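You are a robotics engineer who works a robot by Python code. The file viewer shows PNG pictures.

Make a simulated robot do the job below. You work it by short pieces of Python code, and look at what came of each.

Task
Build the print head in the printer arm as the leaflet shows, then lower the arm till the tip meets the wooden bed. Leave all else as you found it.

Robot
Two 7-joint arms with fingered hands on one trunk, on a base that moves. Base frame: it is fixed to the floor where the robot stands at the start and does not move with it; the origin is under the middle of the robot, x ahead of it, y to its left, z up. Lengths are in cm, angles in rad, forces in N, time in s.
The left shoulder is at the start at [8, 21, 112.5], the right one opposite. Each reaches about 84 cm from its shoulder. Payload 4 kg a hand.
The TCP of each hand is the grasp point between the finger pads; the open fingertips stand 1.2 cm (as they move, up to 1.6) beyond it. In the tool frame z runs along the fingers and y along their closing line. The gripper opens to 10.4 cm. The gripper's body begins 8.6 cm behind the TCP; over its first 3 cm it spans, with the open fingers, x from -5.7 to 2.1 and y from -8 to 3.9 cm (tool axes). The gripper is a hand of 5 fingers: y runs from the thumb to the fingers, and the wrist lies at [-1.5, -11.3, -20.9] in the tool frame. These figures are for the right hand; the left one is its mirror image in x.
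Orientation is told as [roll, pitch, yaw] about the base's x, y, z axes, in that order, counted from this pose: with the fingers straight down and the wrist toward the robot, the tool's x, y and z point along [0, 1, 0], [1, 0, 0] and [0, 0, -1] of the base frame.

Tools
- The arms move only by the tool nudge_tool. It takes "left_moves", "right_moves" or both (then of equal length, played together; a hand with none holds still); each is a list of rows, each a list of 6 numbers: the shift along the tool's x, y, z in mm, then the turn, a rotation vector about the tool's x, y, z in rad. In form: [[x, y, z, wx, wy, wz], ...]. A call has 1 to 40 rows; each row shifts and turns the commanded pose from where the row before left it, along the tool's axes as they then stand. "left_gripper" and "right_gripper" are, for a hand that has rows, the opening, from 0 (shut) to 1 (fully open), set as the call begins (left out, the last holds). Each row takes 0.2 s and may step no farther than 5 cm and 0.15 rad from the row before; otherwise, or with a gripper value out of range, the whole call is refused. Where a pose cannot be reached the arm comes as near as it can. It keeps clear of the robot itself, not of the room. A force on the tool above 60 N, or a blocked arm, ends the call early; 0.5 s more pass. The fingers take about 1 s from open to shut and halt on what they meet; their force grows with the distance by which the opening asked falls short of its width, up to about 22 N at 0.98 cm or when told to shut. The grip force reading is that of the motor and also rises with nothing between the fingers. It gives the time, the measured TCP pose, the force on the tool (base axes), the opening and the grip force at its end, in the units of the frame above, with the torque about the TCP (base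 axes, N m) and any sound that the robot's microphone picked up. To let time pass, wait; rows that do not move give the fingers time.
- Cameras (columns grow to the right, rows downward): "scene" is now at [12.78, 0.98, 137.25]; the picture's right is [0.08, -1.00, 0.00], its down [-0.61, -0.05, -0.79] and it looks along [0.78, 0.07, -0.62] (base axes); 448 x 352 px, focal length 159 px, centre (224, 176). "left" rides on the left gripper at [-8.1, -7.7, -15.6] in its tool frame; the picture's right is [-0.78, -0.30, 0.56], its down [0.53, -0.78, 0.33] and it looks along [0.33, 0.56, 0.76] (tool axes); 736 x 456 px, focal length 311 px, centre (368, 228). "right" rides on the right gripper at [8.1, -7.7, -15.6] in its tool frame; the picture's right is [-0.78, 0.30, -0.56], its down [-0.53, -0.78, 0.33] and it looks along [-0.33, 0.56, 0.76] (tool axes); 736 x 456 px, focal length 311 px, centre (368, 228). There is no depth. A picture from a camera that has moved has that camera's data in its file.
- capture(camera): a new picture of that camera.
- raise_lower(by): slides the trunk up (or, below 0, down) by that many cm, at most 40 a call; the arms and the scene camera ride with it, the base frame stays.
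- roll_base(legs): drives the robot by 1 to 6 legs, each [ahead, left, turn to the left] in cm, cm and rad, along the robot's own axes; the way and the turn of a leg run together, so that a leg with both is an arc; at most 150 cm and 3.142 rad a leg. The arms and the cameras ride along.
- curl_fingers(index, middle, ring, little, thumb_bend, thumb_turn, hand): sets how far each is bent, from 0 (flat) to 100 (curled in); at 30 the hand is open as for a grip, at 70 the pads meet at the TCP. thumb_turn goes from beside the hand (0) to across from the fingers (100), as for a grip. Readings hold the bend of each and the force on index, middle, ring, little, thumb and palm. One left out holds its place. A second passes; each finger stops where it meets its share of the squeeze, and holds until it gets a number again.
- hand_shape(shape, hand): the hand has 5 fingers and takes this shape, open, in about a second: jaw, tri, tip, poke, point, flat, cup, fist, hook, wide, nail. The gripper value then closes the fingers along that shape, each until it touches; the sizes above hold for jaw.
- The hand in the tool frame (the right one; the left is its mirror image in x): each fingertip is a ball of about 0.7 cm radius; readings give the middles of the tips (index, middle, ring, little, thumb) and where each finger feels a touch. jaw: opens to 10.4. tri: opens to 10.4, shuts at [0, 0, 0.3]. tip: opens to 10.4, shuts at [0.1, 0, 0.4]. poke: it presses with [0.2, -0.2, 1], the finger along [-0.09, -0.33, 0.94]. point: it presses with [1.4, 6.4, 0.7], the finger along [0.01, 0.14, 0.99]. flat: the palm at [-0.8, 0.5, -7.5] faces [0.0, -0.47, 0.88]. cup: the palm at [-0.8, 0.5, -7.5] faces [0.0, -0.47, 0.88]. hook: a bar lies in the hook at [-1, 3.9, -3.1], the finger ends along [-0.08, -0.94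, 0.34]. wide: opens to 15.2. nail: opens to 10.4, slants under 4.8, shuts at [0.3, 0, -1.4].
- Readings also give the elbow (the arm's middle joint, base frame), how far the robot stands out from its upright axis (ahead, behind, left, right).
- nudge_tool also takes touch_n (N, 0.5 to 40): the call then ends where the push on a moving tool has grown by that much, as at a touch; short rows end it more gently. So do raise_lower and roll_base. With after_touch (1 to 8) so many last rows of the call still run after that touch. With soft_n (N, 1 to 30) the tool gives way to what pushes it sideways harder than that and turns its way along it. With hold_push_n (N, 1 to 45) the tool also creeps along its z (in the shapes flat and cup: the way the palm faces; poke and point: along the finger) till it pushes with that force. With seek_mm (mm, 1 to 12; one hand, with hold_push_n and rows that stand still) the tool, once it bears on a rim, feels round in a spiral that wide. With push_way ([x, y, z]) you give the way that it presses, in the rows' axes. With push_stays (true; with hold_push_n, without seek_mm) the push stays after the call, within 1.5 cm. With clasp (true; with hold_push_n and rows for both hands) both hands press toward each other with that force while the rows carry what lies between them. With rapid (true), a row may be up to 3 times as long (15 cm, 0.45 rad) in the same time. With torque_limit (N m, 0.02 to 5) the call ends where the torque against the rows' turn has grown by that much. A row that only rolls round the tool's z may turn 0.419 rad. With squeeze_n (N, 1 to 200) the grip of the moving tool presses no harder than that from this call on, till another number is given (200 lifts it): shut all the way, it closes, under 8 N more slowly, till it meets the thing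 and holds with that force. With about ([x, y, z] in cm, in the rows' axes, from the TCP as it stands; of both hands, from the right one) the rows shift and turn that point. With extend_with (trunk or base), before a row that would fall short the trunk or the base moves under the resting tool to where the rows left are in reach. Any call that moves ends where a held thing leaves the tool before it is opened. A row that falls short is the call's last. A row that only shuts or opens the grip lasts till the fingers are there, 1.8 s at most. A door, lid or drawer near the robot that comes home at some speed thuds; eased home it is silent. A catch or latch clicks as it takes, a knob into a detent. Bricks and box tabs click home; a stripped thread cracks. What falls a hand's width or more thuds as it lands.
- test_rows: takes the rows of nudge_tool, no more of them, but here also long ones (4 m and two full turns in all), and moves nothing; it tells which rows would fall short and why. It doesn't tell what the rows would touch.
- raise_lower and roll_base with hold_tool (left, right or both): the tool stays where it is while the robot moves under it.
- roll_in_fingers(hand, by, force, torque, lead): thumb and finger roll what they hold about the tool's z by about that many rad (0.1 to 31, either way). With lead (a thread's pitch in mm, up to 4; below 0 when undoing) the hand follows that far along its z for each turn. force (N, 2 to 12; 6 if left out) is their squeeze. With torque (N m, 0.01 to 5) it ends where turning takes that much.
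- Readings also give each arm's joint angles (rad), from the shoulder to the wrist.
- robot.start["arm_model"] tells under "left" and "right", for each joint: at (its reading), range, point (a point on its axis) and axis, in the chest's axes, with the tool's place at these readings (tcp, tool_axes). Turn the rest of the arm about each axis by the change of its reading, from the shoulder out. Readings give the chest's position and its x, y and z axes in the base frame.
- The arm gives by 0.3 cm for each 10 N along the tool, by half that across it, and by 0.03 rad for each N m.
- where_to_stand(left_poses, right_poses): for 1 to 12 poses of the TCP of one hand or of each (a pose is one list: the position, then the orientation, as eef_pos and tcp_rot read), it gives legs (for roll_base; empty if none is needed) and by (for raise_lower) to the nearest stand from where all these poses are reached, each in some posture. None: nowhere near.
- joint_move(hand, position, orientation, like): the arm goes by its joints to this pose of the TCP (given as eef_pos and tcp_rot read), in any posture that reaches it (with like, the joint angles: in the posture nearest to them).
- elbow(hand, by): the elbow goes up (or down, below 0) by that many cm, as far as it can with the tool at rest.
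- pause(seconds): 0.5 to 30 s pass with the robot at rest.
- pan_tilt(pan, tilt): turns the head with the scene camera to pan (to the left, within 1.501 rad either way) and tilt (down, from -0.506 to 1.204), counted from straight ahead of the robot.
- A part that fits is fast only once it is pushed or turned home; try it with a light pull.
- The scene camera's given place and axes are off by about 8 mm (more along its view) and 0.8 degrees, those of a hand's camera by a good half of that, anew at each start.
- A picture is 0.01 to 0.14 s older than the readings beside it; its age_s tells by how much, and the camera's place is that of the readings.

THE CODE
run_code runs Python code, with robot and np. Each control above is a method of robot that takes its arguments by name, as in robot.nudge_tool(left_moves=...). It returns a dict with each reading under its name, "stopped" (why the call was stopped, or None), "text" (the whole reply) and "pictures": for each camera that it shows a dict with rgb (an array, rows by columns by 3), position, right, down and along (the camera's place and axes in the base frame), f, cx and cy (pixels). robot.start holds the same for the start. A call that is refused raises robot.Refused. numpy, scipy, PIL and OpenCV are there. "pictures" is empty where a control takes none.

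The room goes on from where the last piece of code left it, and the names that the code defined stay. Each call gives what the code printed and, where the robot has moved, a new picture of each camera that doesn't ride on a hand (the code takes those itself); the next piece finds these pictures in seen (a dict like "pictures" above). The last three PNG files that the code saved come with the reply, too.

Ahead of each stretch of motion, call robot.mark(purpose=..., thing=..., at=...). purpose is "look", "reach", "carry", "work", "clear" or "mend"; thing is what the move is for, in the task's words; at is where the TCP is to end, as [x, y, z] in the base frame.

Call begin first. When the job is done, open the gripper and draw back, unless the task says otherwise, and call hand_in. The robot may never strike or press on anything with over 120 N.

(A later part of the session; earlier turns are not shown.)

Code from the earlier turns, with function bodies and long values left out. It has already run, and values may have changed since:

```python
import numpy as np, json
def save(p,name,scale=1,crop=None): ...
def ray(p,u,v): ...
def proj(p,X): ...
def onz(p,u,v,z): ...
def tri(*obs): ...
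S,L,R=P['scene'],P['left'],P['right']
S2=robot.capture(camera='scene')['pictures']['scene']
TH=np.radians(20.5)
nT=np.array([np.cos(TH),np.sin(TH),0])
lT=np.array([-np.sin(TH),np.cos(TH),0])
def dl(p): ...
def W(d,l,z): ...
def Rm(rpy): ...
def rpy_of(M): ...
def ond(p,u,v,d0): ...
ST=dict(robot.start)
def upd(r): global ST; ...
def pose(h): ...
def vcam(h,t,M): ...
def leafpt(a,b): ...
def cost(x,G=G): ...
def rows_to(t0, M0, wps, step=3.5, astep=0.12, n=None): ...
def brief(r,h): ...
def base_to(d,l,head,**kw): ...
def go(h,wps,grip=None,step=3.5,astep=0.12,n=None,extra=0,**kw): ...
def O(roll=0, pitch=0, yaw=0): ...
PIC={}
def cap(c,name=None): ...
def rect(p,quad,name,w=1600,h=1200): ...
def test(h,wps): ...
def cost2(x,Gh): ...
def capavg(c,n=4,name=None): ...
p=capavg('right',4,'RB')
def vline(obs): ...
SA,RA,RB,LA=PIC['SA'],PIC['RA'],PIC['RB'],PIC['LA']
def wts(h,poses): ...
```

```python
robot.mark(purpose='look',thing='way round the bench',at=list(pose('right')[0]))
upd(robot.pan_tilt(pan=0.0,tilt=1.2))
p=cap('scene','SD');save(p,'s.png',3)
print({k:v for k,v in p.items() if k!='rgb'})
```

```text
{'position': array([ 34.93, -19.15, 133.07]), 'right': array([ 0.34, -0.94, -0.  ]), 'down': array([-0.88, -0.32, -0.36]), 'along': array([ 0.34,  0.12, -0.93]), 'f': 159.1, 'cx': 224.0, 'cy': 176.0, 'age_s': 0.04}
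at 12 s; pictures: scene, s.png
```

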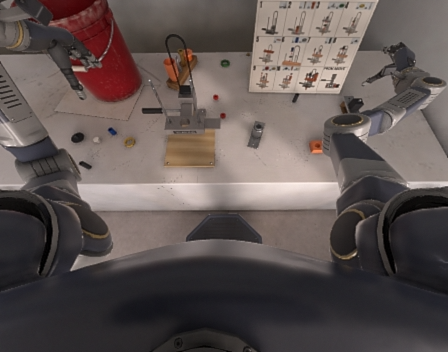

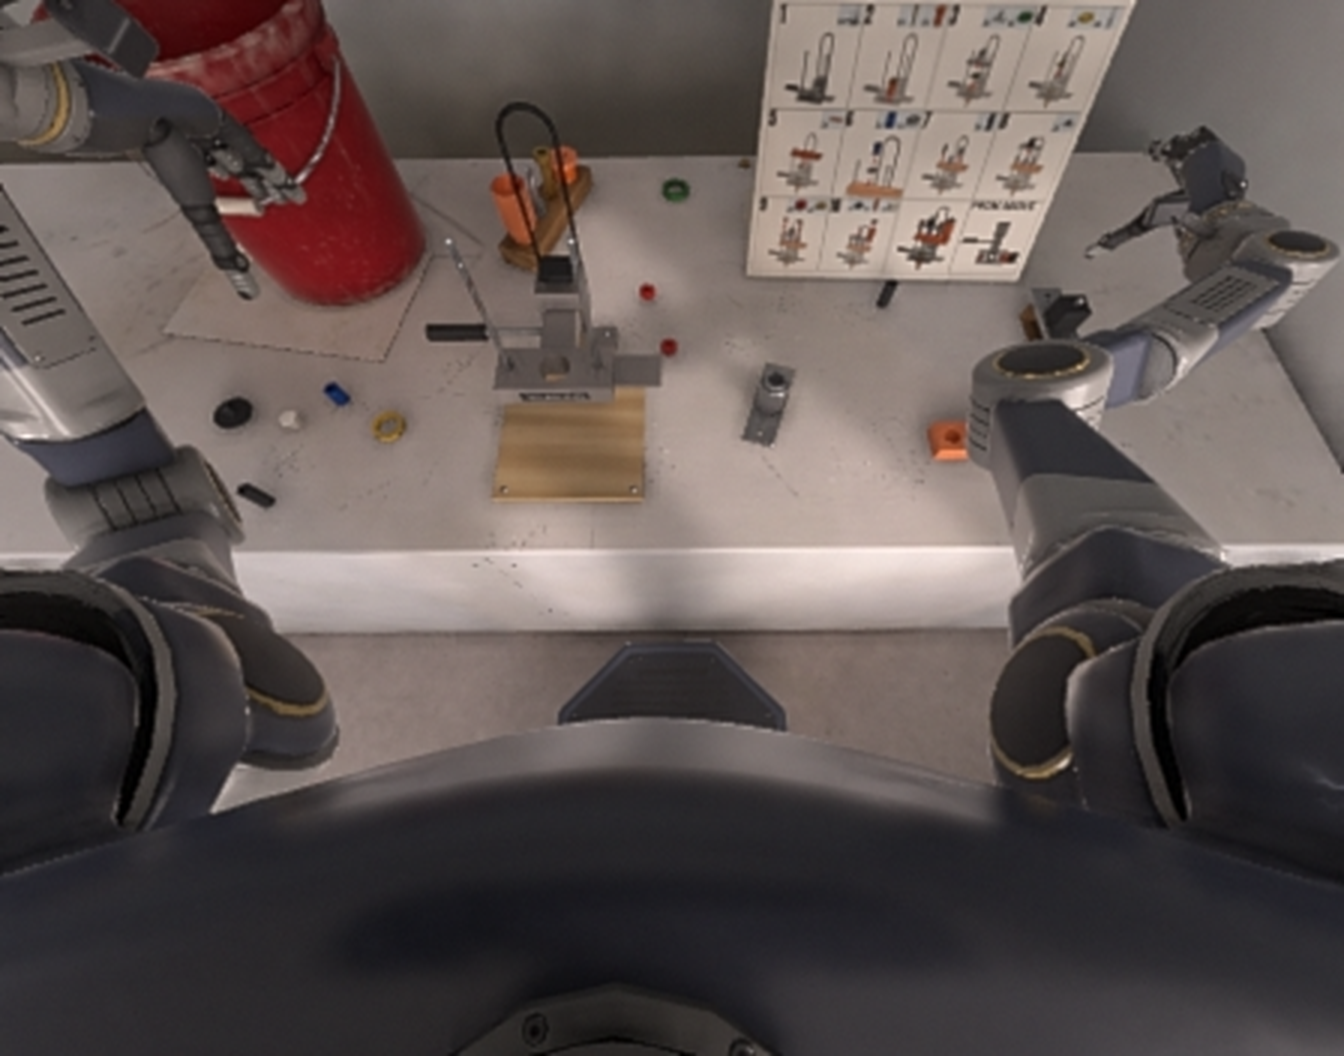

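```python
SD=PIC['SD']
bx=dl([*ST['robot x, y, heading'][:2],0])
for z in (10,15,20,25,30):
    print(z,[ (dl(onz(SD,u/3,v/3,z))-bx)[:2].round(1).tolist() for u,v in [(627,643),(718,643),(560,712),(787,712)]], [ (dl(onz(SA,u/3,v/3,z))-bx)[:2].round(1).tolist() for u,v in [(610,1036),(732,1036)]])
for z in (15,20,25): print(z,onz(R,262/2,880/2,z),onz(R,75/2,828/2,z),onz(L,1415/2,812/2,z),onz(S,622/3,1017/3,z),onz(S,742/3,1027/3,z))
for n,(u,v) in dict(green=(676,190),brass=(744,164),back=(700,156),front=(670,547)).items(): print(n,dl(onz(SD,u/3,v/3,69.8)))
print(dl(onz(SD,670/3,631/3,0)))
pts=np.array(robot.start['arm_model']['right']['point']);tc=np.array(robot.start['arm_model']['right']['tcp'])
print(np.linalg.norm(pts[3]-pts[1]),np.linalg.norm(pts[5]-pts[3]),np.linalg.norm(tc-pts[5]))
save(R,'a.png',10,(350,0,420,90))
```

```text
10 [[25.8, 11.2], [25.6, -11.8], [9.6, 26.8], [9.3, -27.8]] [[26.3, 11.2], [26.2, -11.2]]
15 [[25.1, 10.7], [25.0, -11.4], [9.6, 25.7], [9.3, -26.7]] [[25.8, 10.7], [25.6, -10.8]]
20 [[24.5, 10.2], [24.3, -10.9], [9.6, 24.6], [9.3, -25.5]] [[25.3, 10.3], [25.1, -10.4]]
25 [[23.8, 9.8], [23.7, -10.4], [9.6, 23.5], [9.3, -24.4]] [[24.7, 9.8], [24.6, -9.9]]
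30 [[23.1, 9.3], [23.0, -9.9], [9.6, 22.4], [9.3, -23.3]] [[24.2, 9.4], [24.1, -9.5]]
15 [26.32 -9.05 15.  ] [26.05  9.65 15.  ] [27.06 12.66 15.  ] [25.28 10.93 15.  ] [ 25.85 -10.55  15.  ]
20 [27.04 -8.66 20.  ] [26.78  9.11 20.  ] [27.74 13.34 20.  ] [24.77 10.53 20.  ] [ 25.32 -10.07  20.  ]
25 [27.75 -8.28 25.  ] [27.51  8.56 25.  ] [28.41 14.01 25.  ] [24.26 10.12 25.  ] [24.78 -9.6  25.  ]
green [ 72.98 -31.52  69.8 ]
brass [ 80.6  -45.27  69.8 ]
back [ 83.12 -36.49  69.8 ]
front [ -0.65 -30.01  69.8 ]
[ -1.34 -29.71   0.  ]
30.062637941471472 30.06130070372871 23.849387832814493
at 12 s; pictures: a.png
```

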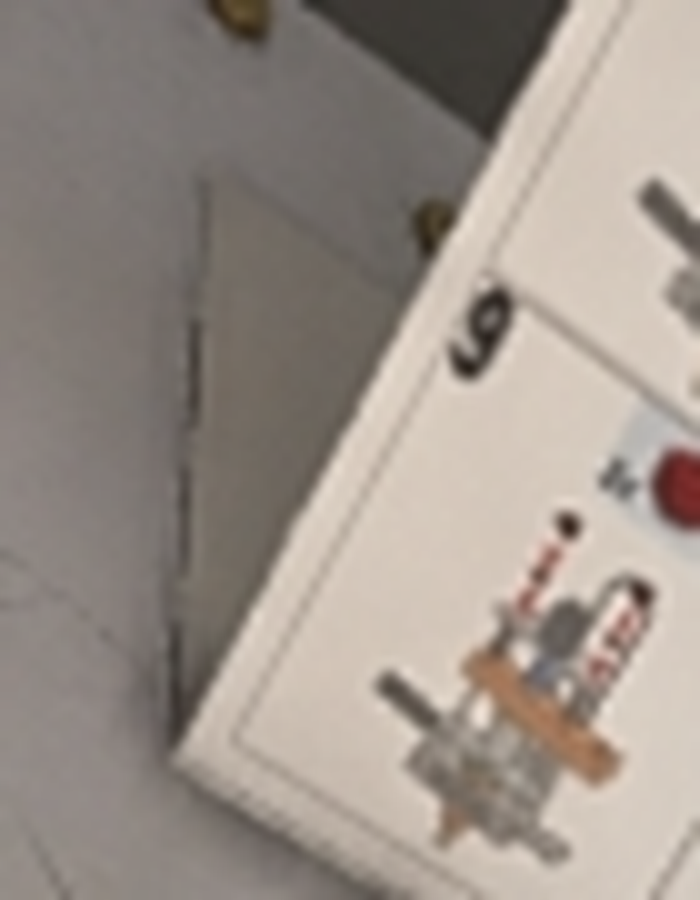

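```python
import time
b=dl(onz(S2,455/3,412/3,69.8));print('stand base',b)
o,d=ray(S2,432/3,315/3); t=(b[1]-o@lT)/(d@lT); print('top',dl(o+t*d))
print('black',dl(onz(S2,405/3,455/3,70)),'shelf foot?',dl(onz(S2,318/3,505/3,0)))
print('bucket top',dl(tri((SA,398/3,386/3),(LA,440/2,92/2))[0]), dl(onz(SA,400/3,607/3,69.8)))
save(S2,'a.png',8,(70,40,230,190))
```

```text
stand base [ 59.53 273.09  69.8 ]
top [ 58.79 273.09 118.25]
black [ 16.01 219.98  70.  ] shelf foot? [ -4.56 376.25   0.  ]
bucket top [ 53.69  11.53 109.23] [45.37 21.67 69.8 ]
at 12 s; pictures: a.png
```

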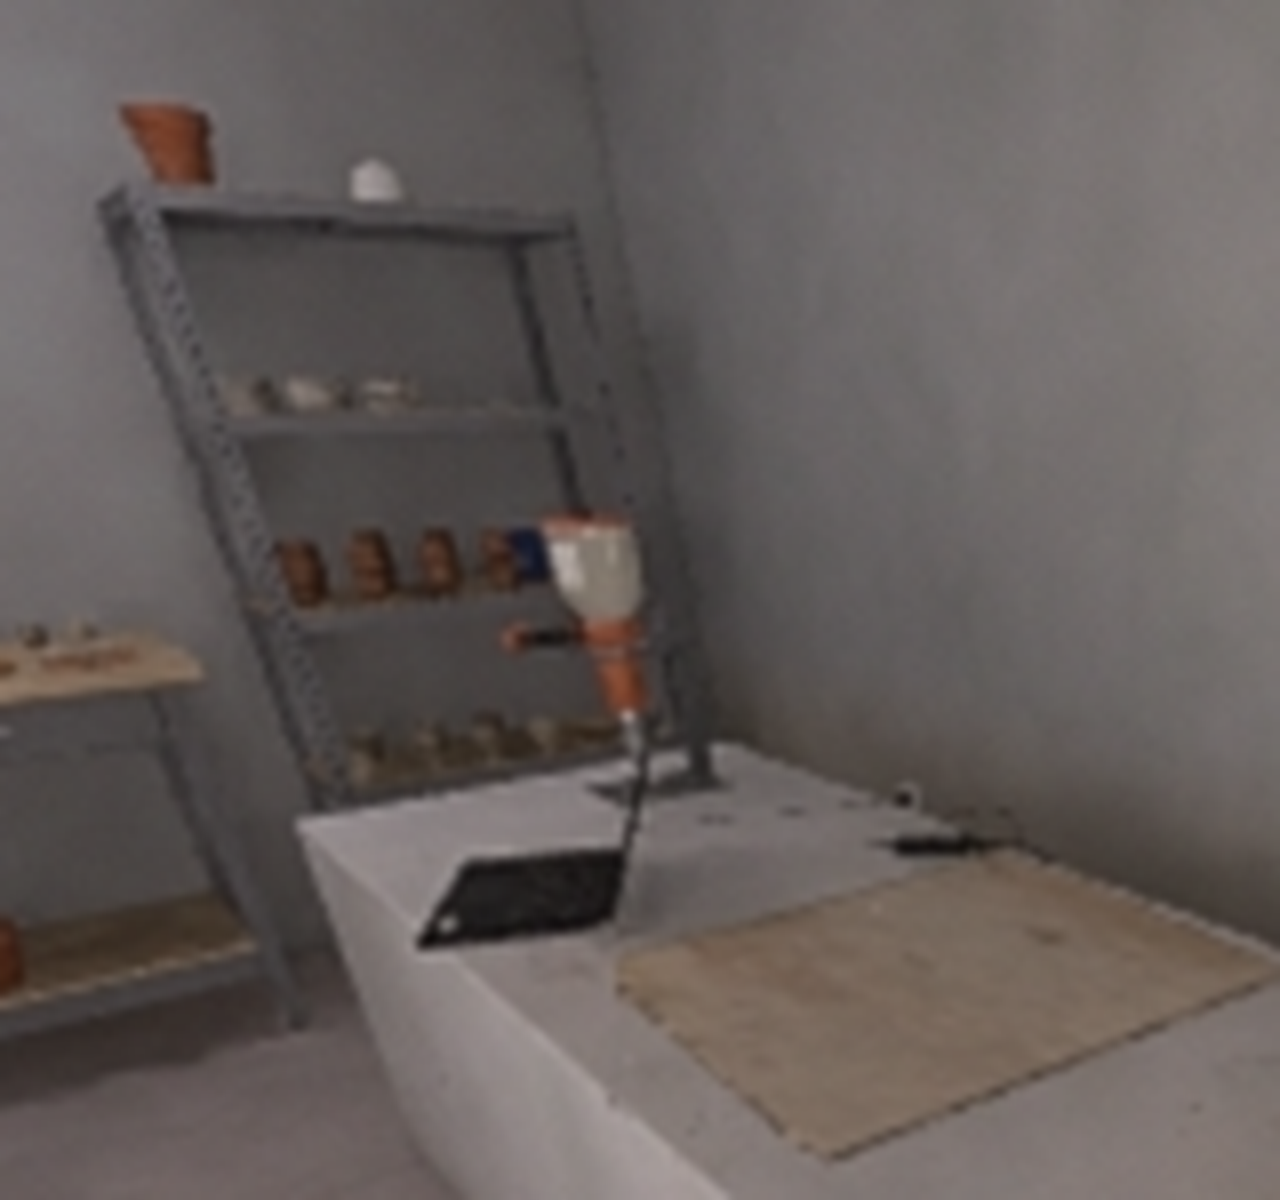

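```python
robot.mark(purpose='clear',thing='leaflet',at=list(W(12,-52,106)))
r=go('right',[(W(12,-52,106),O(0,-0.15,0))])
p=cap('right','RC');save(p,'r.png',2)
upd(robot.pan_tilt(pan=0.0,tilt=0.55))
p=cap('scene','SC');save(p,'s.png',3)
```

```text
right stop: None | dlz [ 11.82 -51.91 106.06] rot [-0.004, -0.155, -0.003] F [0.8, -0.7, -0.2] M [0.01, 0.01, 0.0] open 10.4 grip 0.1 t 15.4
   right joints allow a turn about the tool's z of : [2.443, -0.524]
at 17 s; pictures: scene, r.png, s.png
```

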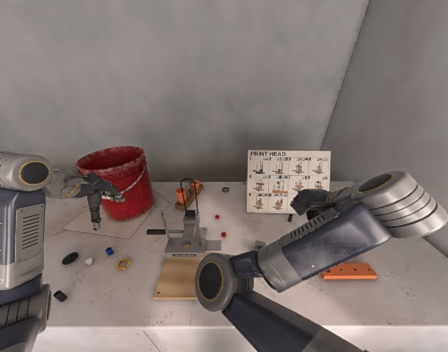

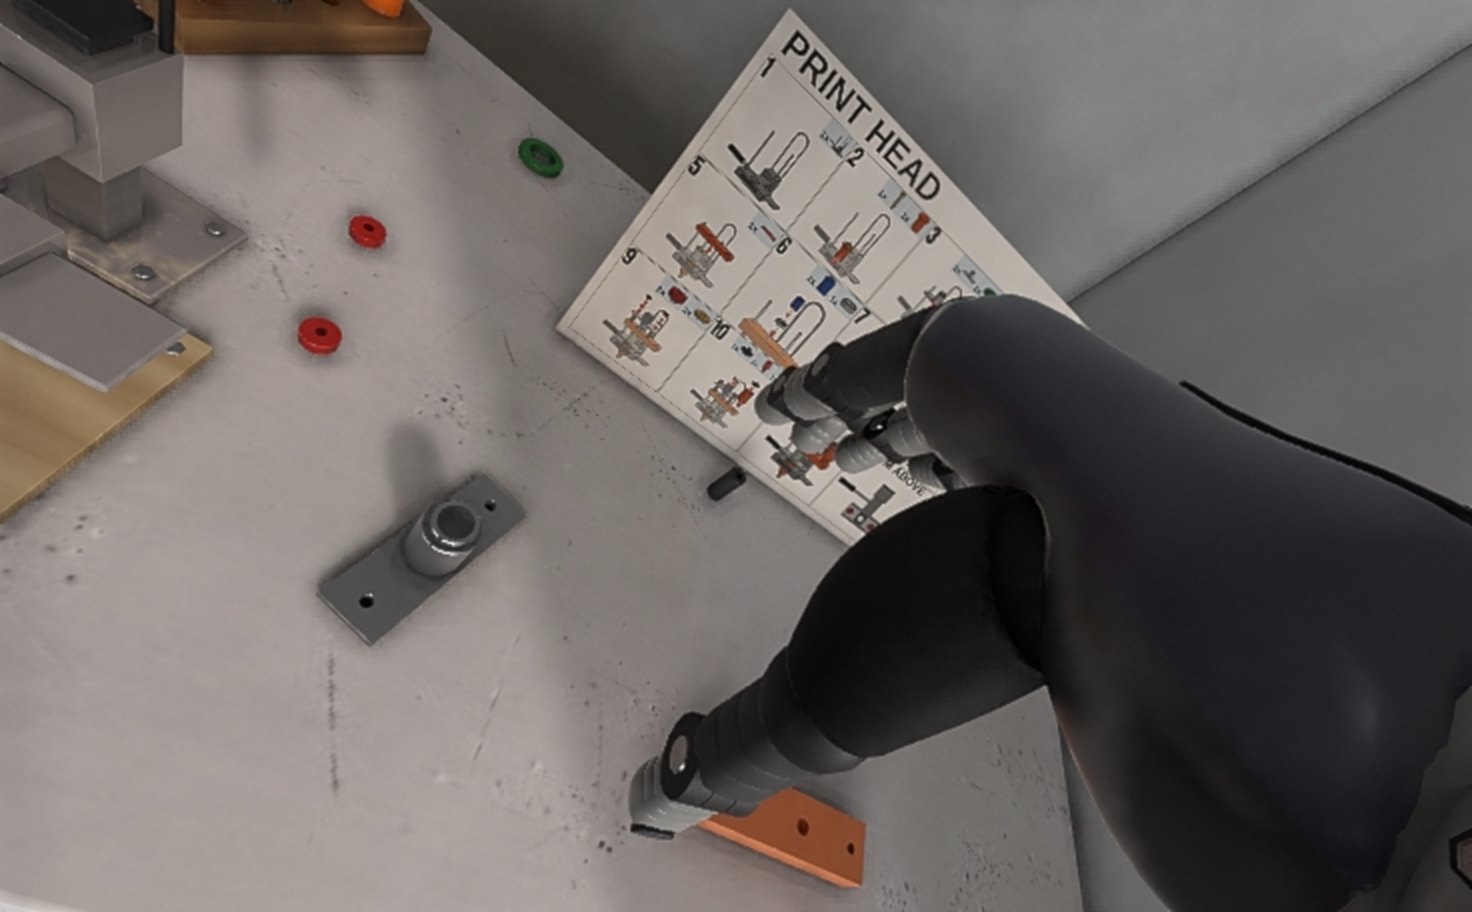

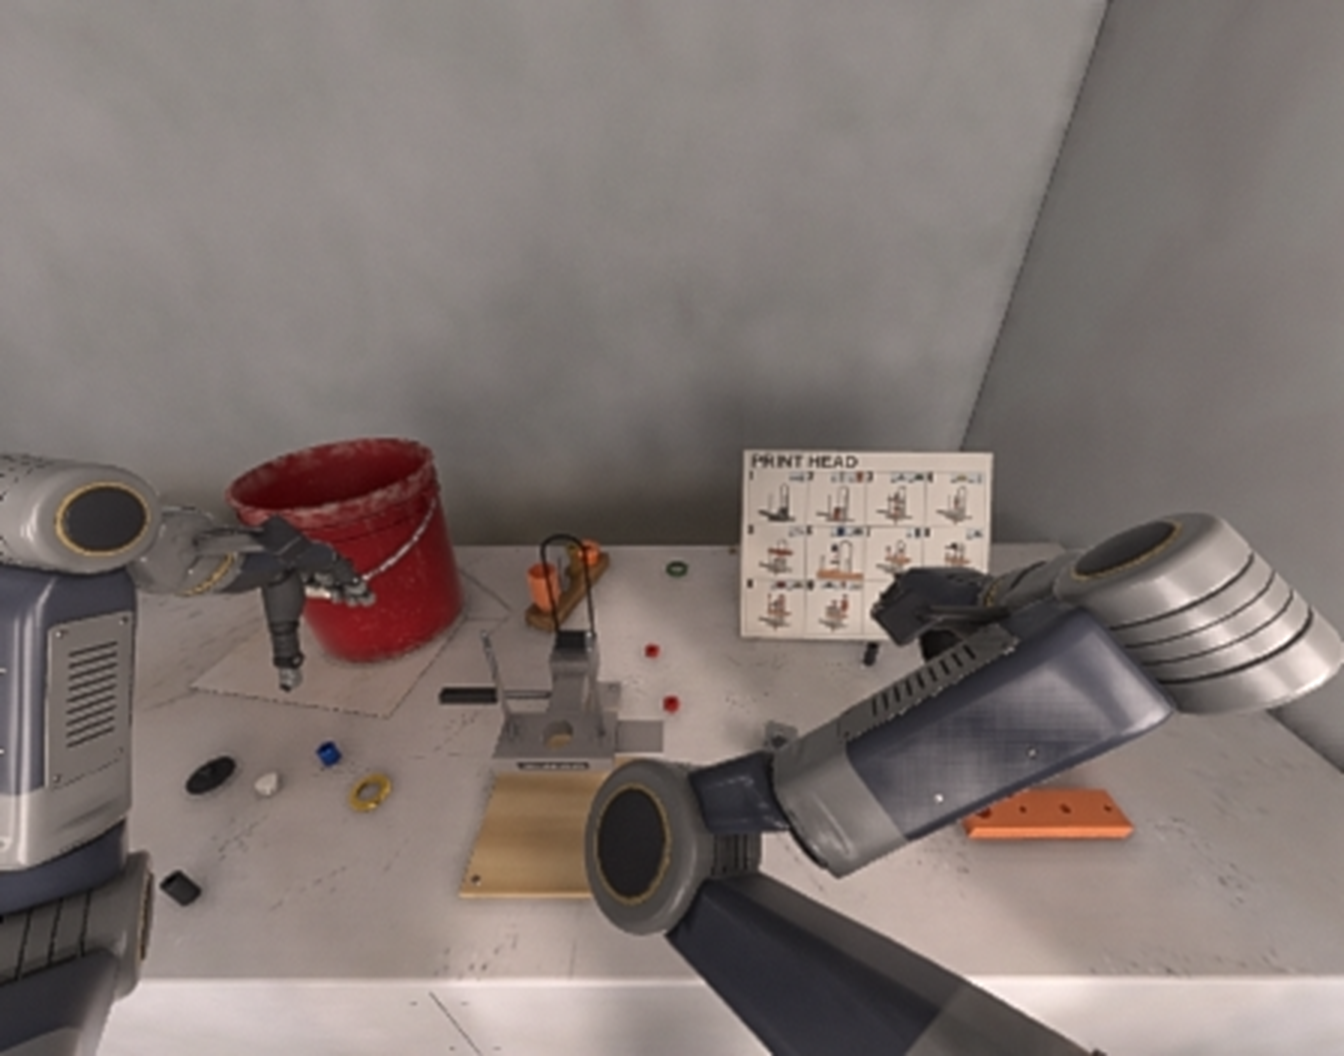

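```python
print(ST['right_joint angles'],dl(ST['right_elbow']),ST['stands out'])
def legs_to(wps):
    x,y,h=ST['robot x, y, heading'];legs=[]
    for d,l,head in wps:
        T=W(d,l,0); dx,dy=T[0]-x,T[1]-y
        a=dx*np.cos(h)+dy*np.sin(h); b=-dx*np.sin(h)+dy*np.cos(h); tr=(TH+head-h+np.pi)%(2*np.pi)-np.pi
        if abs(tr)>1e-4:
            A=np.array([[np.sin(tr),-(1-np.cos(tr))],[1-np.cos(tr),np.sin(tr)]])/tr
            a,b=np.linalg.solve(A,[a,b])
        legs.append([float(a),float(b),float(tr)]);x,y,h=T[0],T[1],h+tr
    return legs
def bpose():
    x,y,h=ST['robot x, y, heading'];q=dl([x,y,0]);return np.array([q[0],q[1],(h-TH+np.pi)%(2*np.pi)-np.pi])
def drive(wps,**kw):
    r=upd(robot.roll_base(legs=legs_to(wps),**kw))
    print('base stop:',r['stopped'],np.round(bpose(),3).tolist(),r['stands out'],'t',r['time_s'])
    for k in r:
        if k not in robot.start and k not in ('pictures','text'): print('  ',k,':',r[k])
    return r
robot.mark(purpose='reach',thing='far print head parts',at=list(W(-30,240,106)))
r=drive([(-45,-20,0.5),(-52,40,np.pi/2),(-52,185,np.pi/2)])
p=cap('scene','SE');save(p,'s.png',3)
p=cap('right','RE');save(p,'r.png',2)
```

```text
[-0.721, 1.381, 0.792, 2.164, -0.977, -2.016, -0.953] [ -2.53 -30.85 105.45] [56.7, 27.0, 48.4, 30.0]
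base stop: None [-56.39, 183.403, 1.591] [56.6, 27.0, 48.4, 30.0] t 29.8
   cut short : leg 2
at 30 s; pictures: scene, s.png, r.png
```

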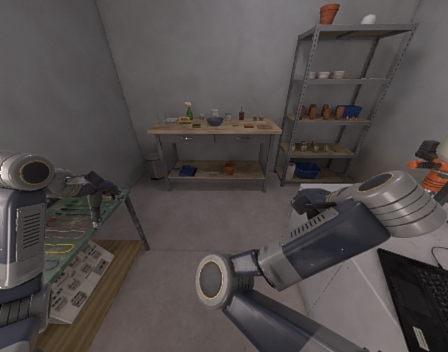

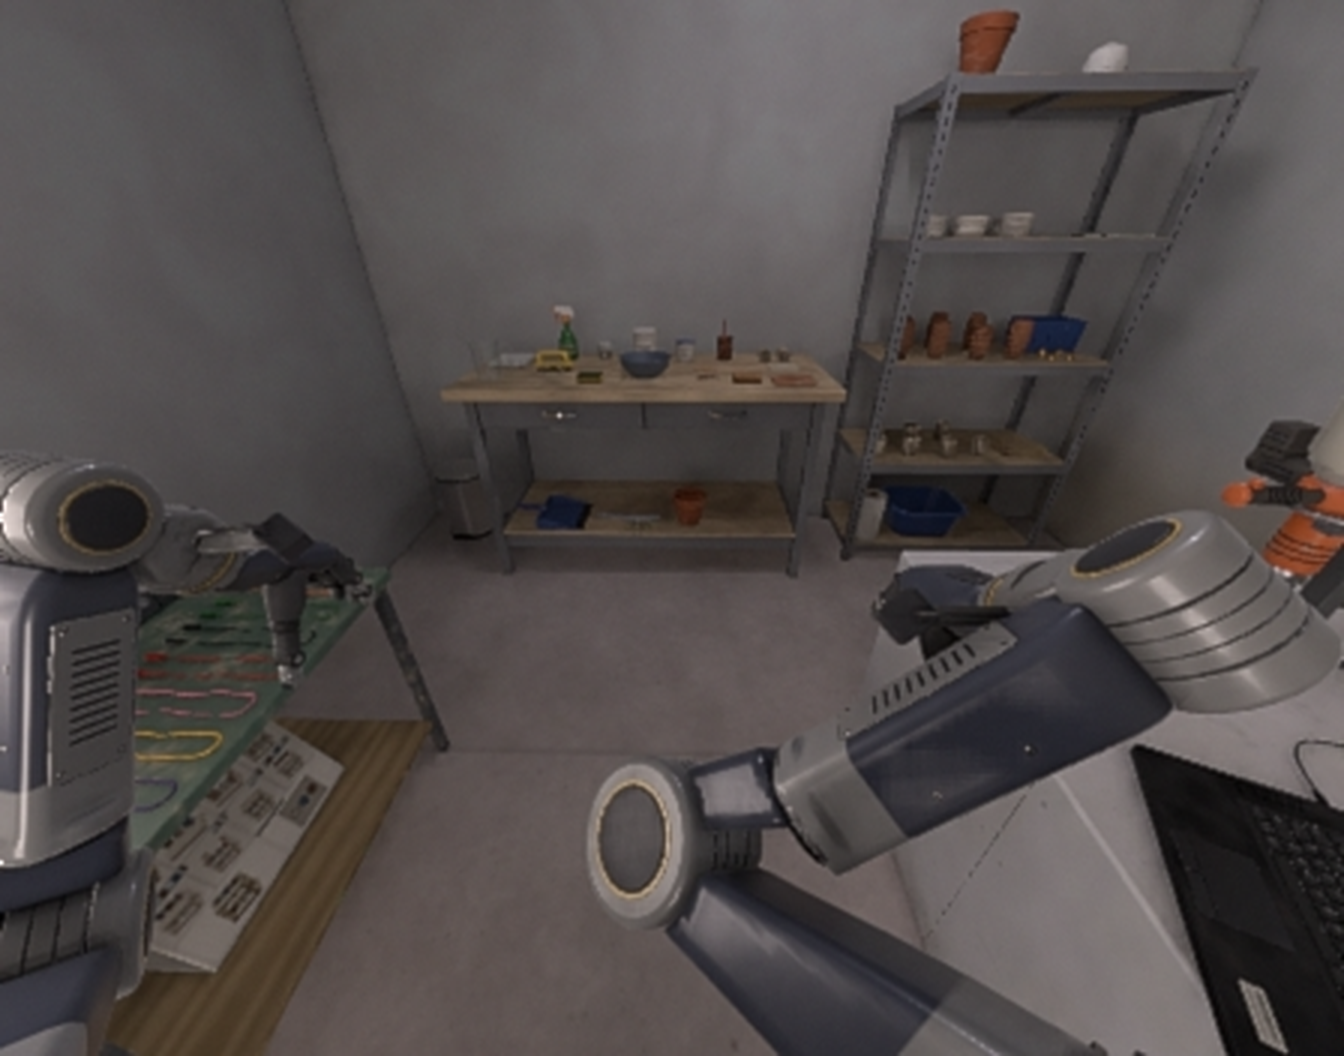

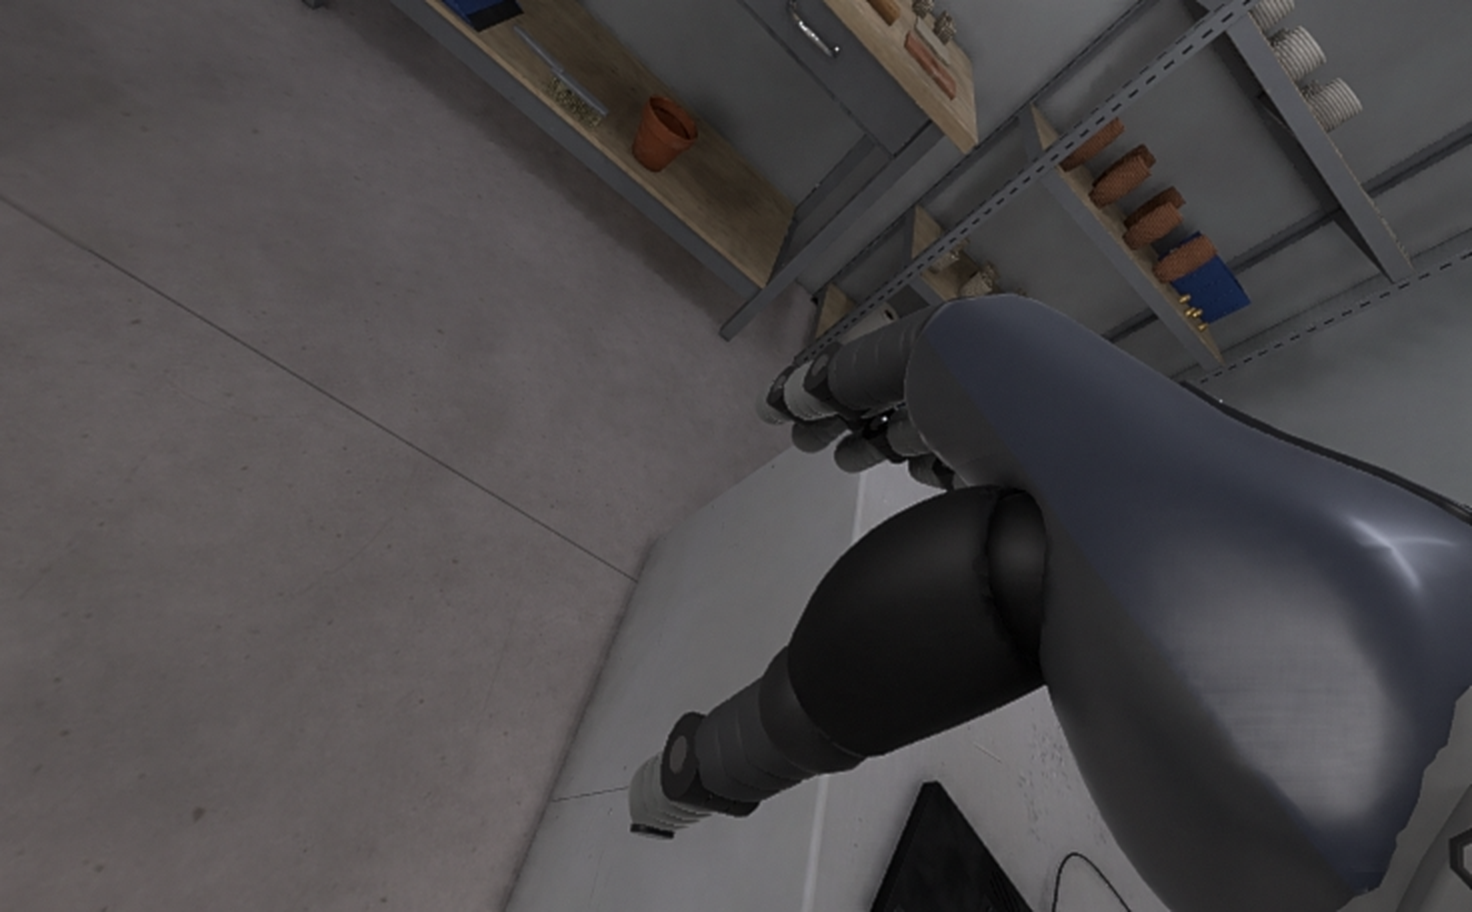

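```python
print([ln for ln in r['text'].split('\n') if not ln.startswith(('left','right'))])
SE,RE=PIC['SE'],PIC['RE']
for n,(u,v) in dict(greenleg=(443,750),benchlegL=(507,574),benchlegR=(793,577),shelfL=(846,558),bin=(470,540),corner=(441,510)).items(): print(n,dl(onz(SE,u/3,v/3,0)))
print('table end',dl(onz(SE,902/3,552/3,69.8)),dl(onz(SE,1060/3,551/3,69.8)),'edge',dl(onz(SE,1130/3,890/3,69.8)))
print('RE floor',dl(onz(RE,657/2,538/2,0)),dl(onz(RE,505/2,905/2,0)),dl(onz(RE,725/2,337/2,0)))
print('green top',dl(onz(SE,387/3,568/3,75)),dl(onz(SE,135/3,870/3,75)))
print('shelf top',dl(tri((SE,952/3,73/3),(S2,258/3,192/3))[0]),dl(tri((SE,1256/3,70/3),(S2,428/3,200/3))[0]))
print('corner',vline([(SE,1262/3,0),(S2,415/3,67/3),(S2,462/3,340/3)]))
```

```text
['time_s: 29.8', 'trunk travel left (down, up): [-49.9, 34.1]', 'robot x, y, heading: [-71.9, 168.92, 1.949]', 'stands out: [56.6, 27.0, 48.4, 30.0]', 'chest position: [-71.76, 169.03, 112.22]', 'chest axes: [[-0.3688, 0.9295, -0.0021], [-0.9295, -0.3688, -0.0011], [-0.0018, 0.0015, 1.0]]', 'head pan, tilt: [0.0, 0.55]', 'cut short: leg 2']
greenleg [-130.13  285.98    0.  ]
benchlegL [-138.58  376.93    0.  ]
benchlegR [ -2.68 377.42   0.  ]
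shelfL [ 26.92 393.58   0.  ]
bin [-167.44  405.98    0.  ]
corner [-196.66  437.59    0.  ]
table end [ -0.34 296.89  69.8 ] [ 39.92 298.19  69.8 ] edge [ -0.91 223.93  69.8 ]
RE floor [  1.32 298.97   0.  ] [  0.07 224.32   0.  ] [ -2.21 378.95   0.  ]
green top [-121.35  280.55   75.  ] [-119.58  221.56   75.  ]
shelf top [ 22.61 387.13 176.65] [117.16 396.17 179.65]
corner (array([138.05, 430.8 ]), [0.1, 2.3, 2.3])
at 30 s; pictures: none, as the robot has not moved
```

```python
robot.mark(purpose='reach',thing='far print head parts',at=list(W(40,300,136)))
r=upd(robot.raise_lower(by=30));print(r['stopped'],r['left_eef_pos'],r['right_eef_pos'],r['left_elbow'],r['right_elbow'])
r=drive([(-48,288,0.55)])
p=cap('scene','SF');save(p,'s.png',3)
```

```text
None [-122.19, 201.61, 134.56] [-67.56, 217.23, 136.04] [-119.38, 176.92, 128.62] [-81.78, 196.08, 135.31]
base stop: None [-48.661, 287.711, 0.566] [56.5, 27.0, 48.4, 30.0] t 40.5
   cut short : leg 1
at 40 s; pictures: scene, s.png
```

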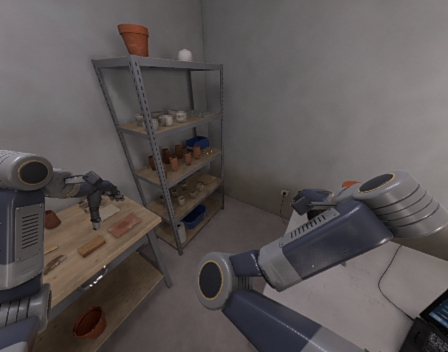

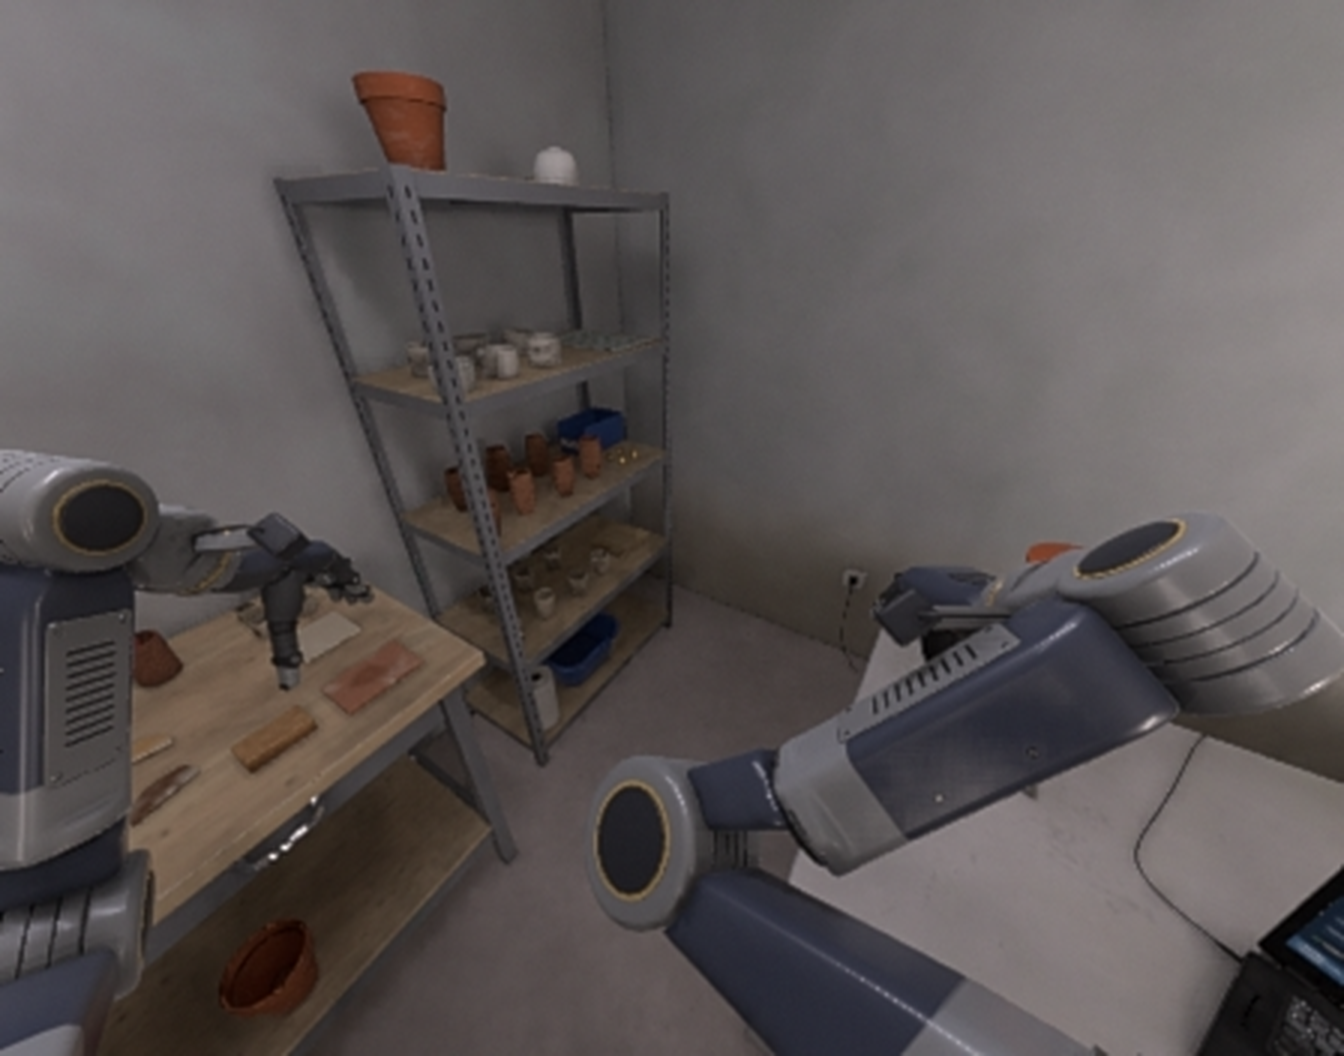

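```python
SF=PIC['SF']
for n,(u,v) in dict(benchleg=(510,863),shelfL=(543,765),shelfR=(669,628),wall1=(690,590),wall2=(840,652),cord=(858,670)).items(): print(n,dl(onz(SF,u/3,v/3,0)))
print('table end',dl(onz(SF,790/3,880/3,69.8)),dl(onz(SF,880/3,635/3,69.8)),'back',dl(onz(SF,1205/3,735/3,69.8)),dl(onz(SF,1340/3,782/3,69.8)))
print('socket',dl(ond(SF,853/3,580/3,145)),dl(ond(S2,550/3,418/3,145)))
print('bench top',dl(onz(SF,486/3,660/3,88)),dl(onz(SF,155/3,920/3,88)))
p=cap('right','RF');save(p,'r.png',2)
p=cap('left','LF');save(p,'l.png',2)
```

```text
benchleg [ -3.83 376.36   0.  ]
shelfL [ 25.16 391.25   0.  ]
shelfR [111.24 390.65   0.  ]
wall1 [142.72 396.94   0.  ]
wall2 [140.82 313.69   0.  ]
cord [134.18 303.74   0.  ]
table end [  6.84 298.13  69.8 ] [ 79.35 297.99  69.8 ] back [ 85.77 227.5   69.8 ] [ 85.98 206.4   69.8 ]
socket [145.   316.38  38.97] [145.   321.39  39.92]
bench top [  3.08 369.25  88.  ] [-52.48 369.41  88.  ]
at 40 s; pictures: r.png, l.png
```

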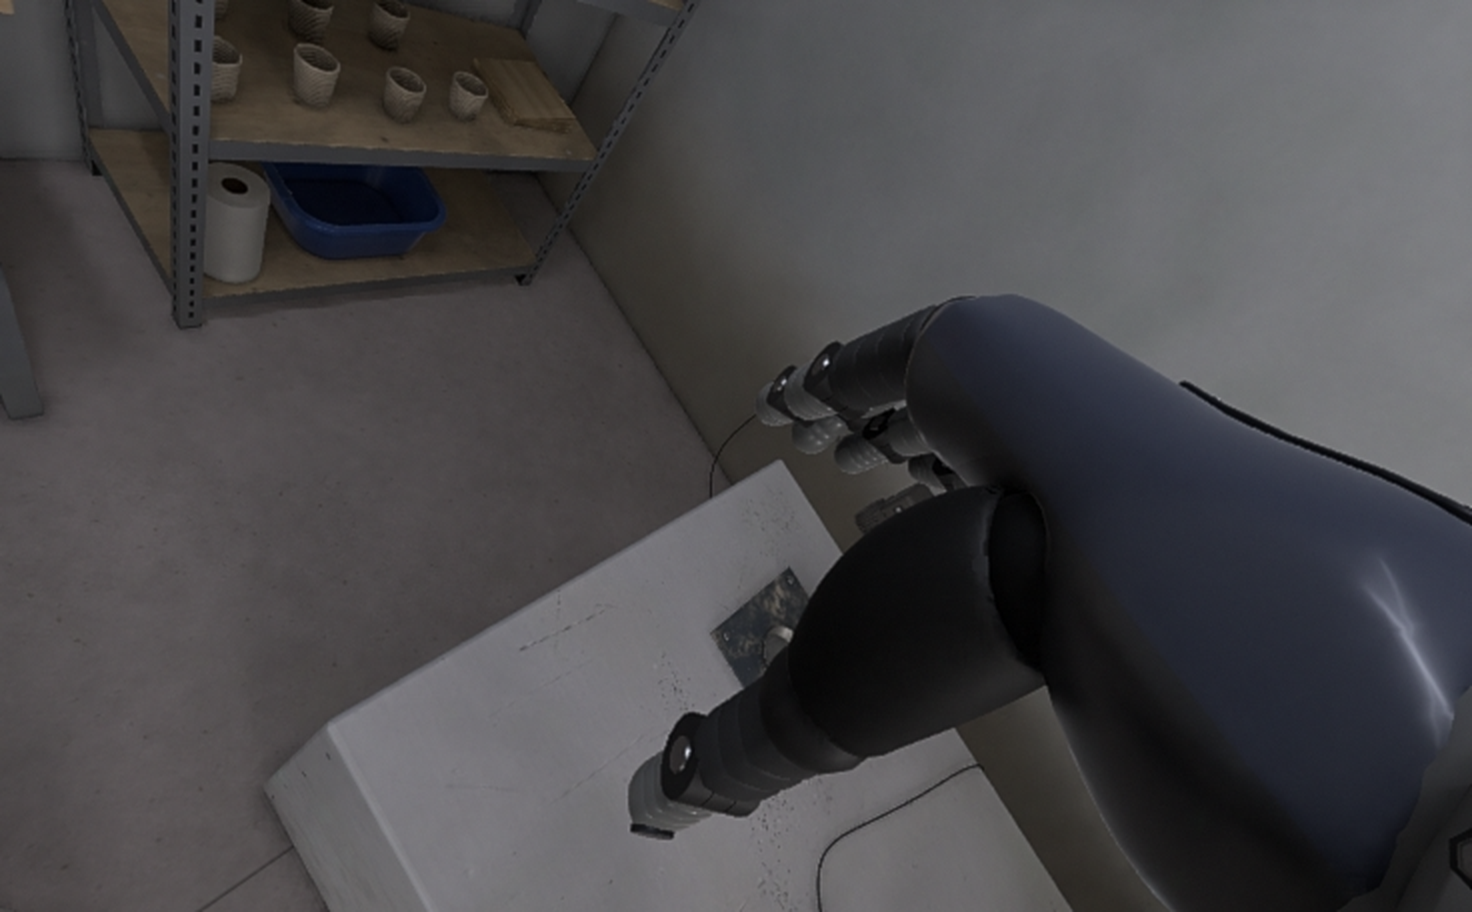

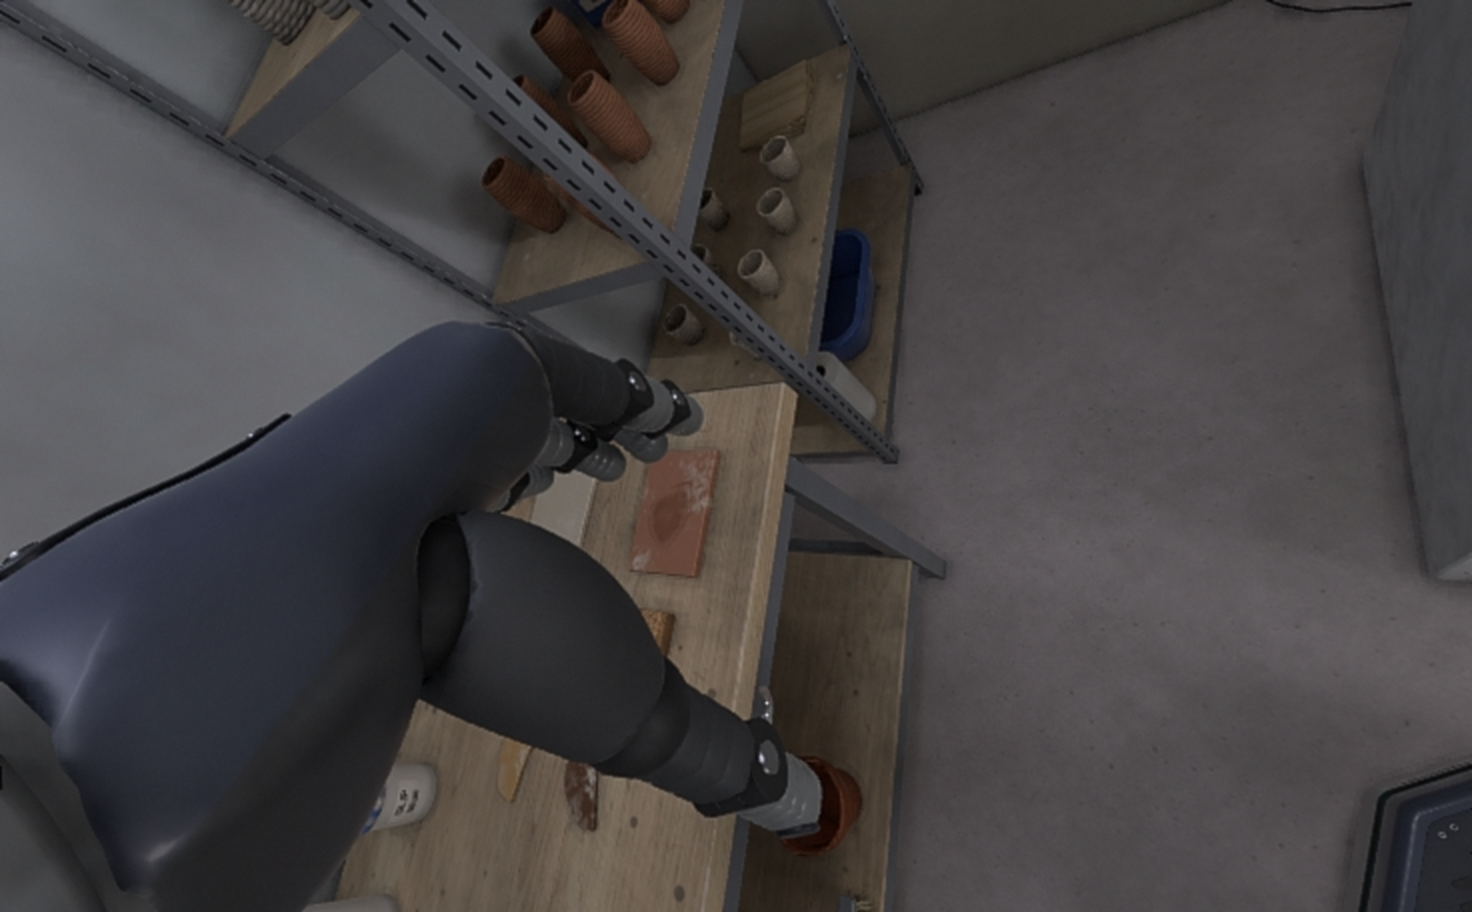

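```python
RF,LF=PIC['RF'],PIC['LF']
print('RF wall',[dl(onz(RF,u/2,v/2,0)) for u,v in [(570,232),(650,355),(728,480)]])
print('RF table top',[dl(onz(RF,u/2,v/2,69.8)) for u,v in [(329,725),(780,460),(978,765),(1070,908)]],'foot',dl(onz(RF,266/2,788/2,0)))
print('LF wall',[dl(onz(LF,u/2,v/2,0)) for u,v in [(900,120),(1060,60),(1228,2)]])
print('LF table foot',[dl(onz(LF,u/2,v/2,0)) for u,v in [(1363,165),(1433,577)]],'cord',[dl(onz(LF,u/2,v/2,0)) for u,v in [(1280,6),(1400,7)]])
print('shelf',dl(onz(RF,188/2,328/2,0)),dl(onz(RF,524/2,285/2,0)),dl(onz(LF,897/2,460/2,0)),dl(onz(LF,921/2,192/2,0)))
print('base corner',[ (z,dl(onz(LF,1365/2,787/2,z))) for z in (5,10,15)],bpose())
```

```text
RF wall [array([143.57, 410.87,   0.  ]), array([143.95, 356.85,   0.  ]), array([142.93, 304.26,   0.  ])]
RF table top [array([  0.35, 298.29,  69.8 ]), array([ 86.53, 297.78,  69.8 ]), array([ 86.3 , 225.95,  69.8 ]), array([ 85.99, 194.49,  69.8 ])] foot [  0.15 297.92   0.  ]
LF wall [array([145.3 , 402.88,   0.  ]), array([146.2 , 355.44,   0.  ]), array([145.25, 317.54,   0.  ])]
LF table foot [array([ 87.1 , 298.64,   0.  ]), array([  1.78, 298.25,   0.  ])] cord [array([138.01, 308.12,   0.  ]), array([126.  , 289.28,   0.  ])]
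shelf [ 25.31 392.51   0.  ] [112.16 391.82   0.  ] [ 25.73 392.95   0.  ] [112.87 393.3    0.  ]
base corner [(5, array([-32.74, 310.35,   5.  ])), (10, array([-32.6 , 311.11,  10.  ])), (15, array([-32.45, 311.87,  15.  ]))] [-48.66 287.71   0.57]
at 40 s; pictures: none, as the robot has not moved
```

```python
r=drive([(-15,332,-0.6),(40,337,-1.6),(100,342,-2.3)])
upd(robot.pan_tilt(pan=0.7,tilt=0.75))
p=cap('scene','SG');save(p,'s.png',3)
p=cap('right','RG');save(p,'r.png',2)
p=cap('left','LG');save(p,'l.png',2)
```

```text
base stop: None [100.314, 341.079, -2.301] [56.6, 27.0, 48.5, 29.9] t 50.7
   cut short : leg 1, 2
at 52 s; pictures: scene, s.png, r.png, l.png
```

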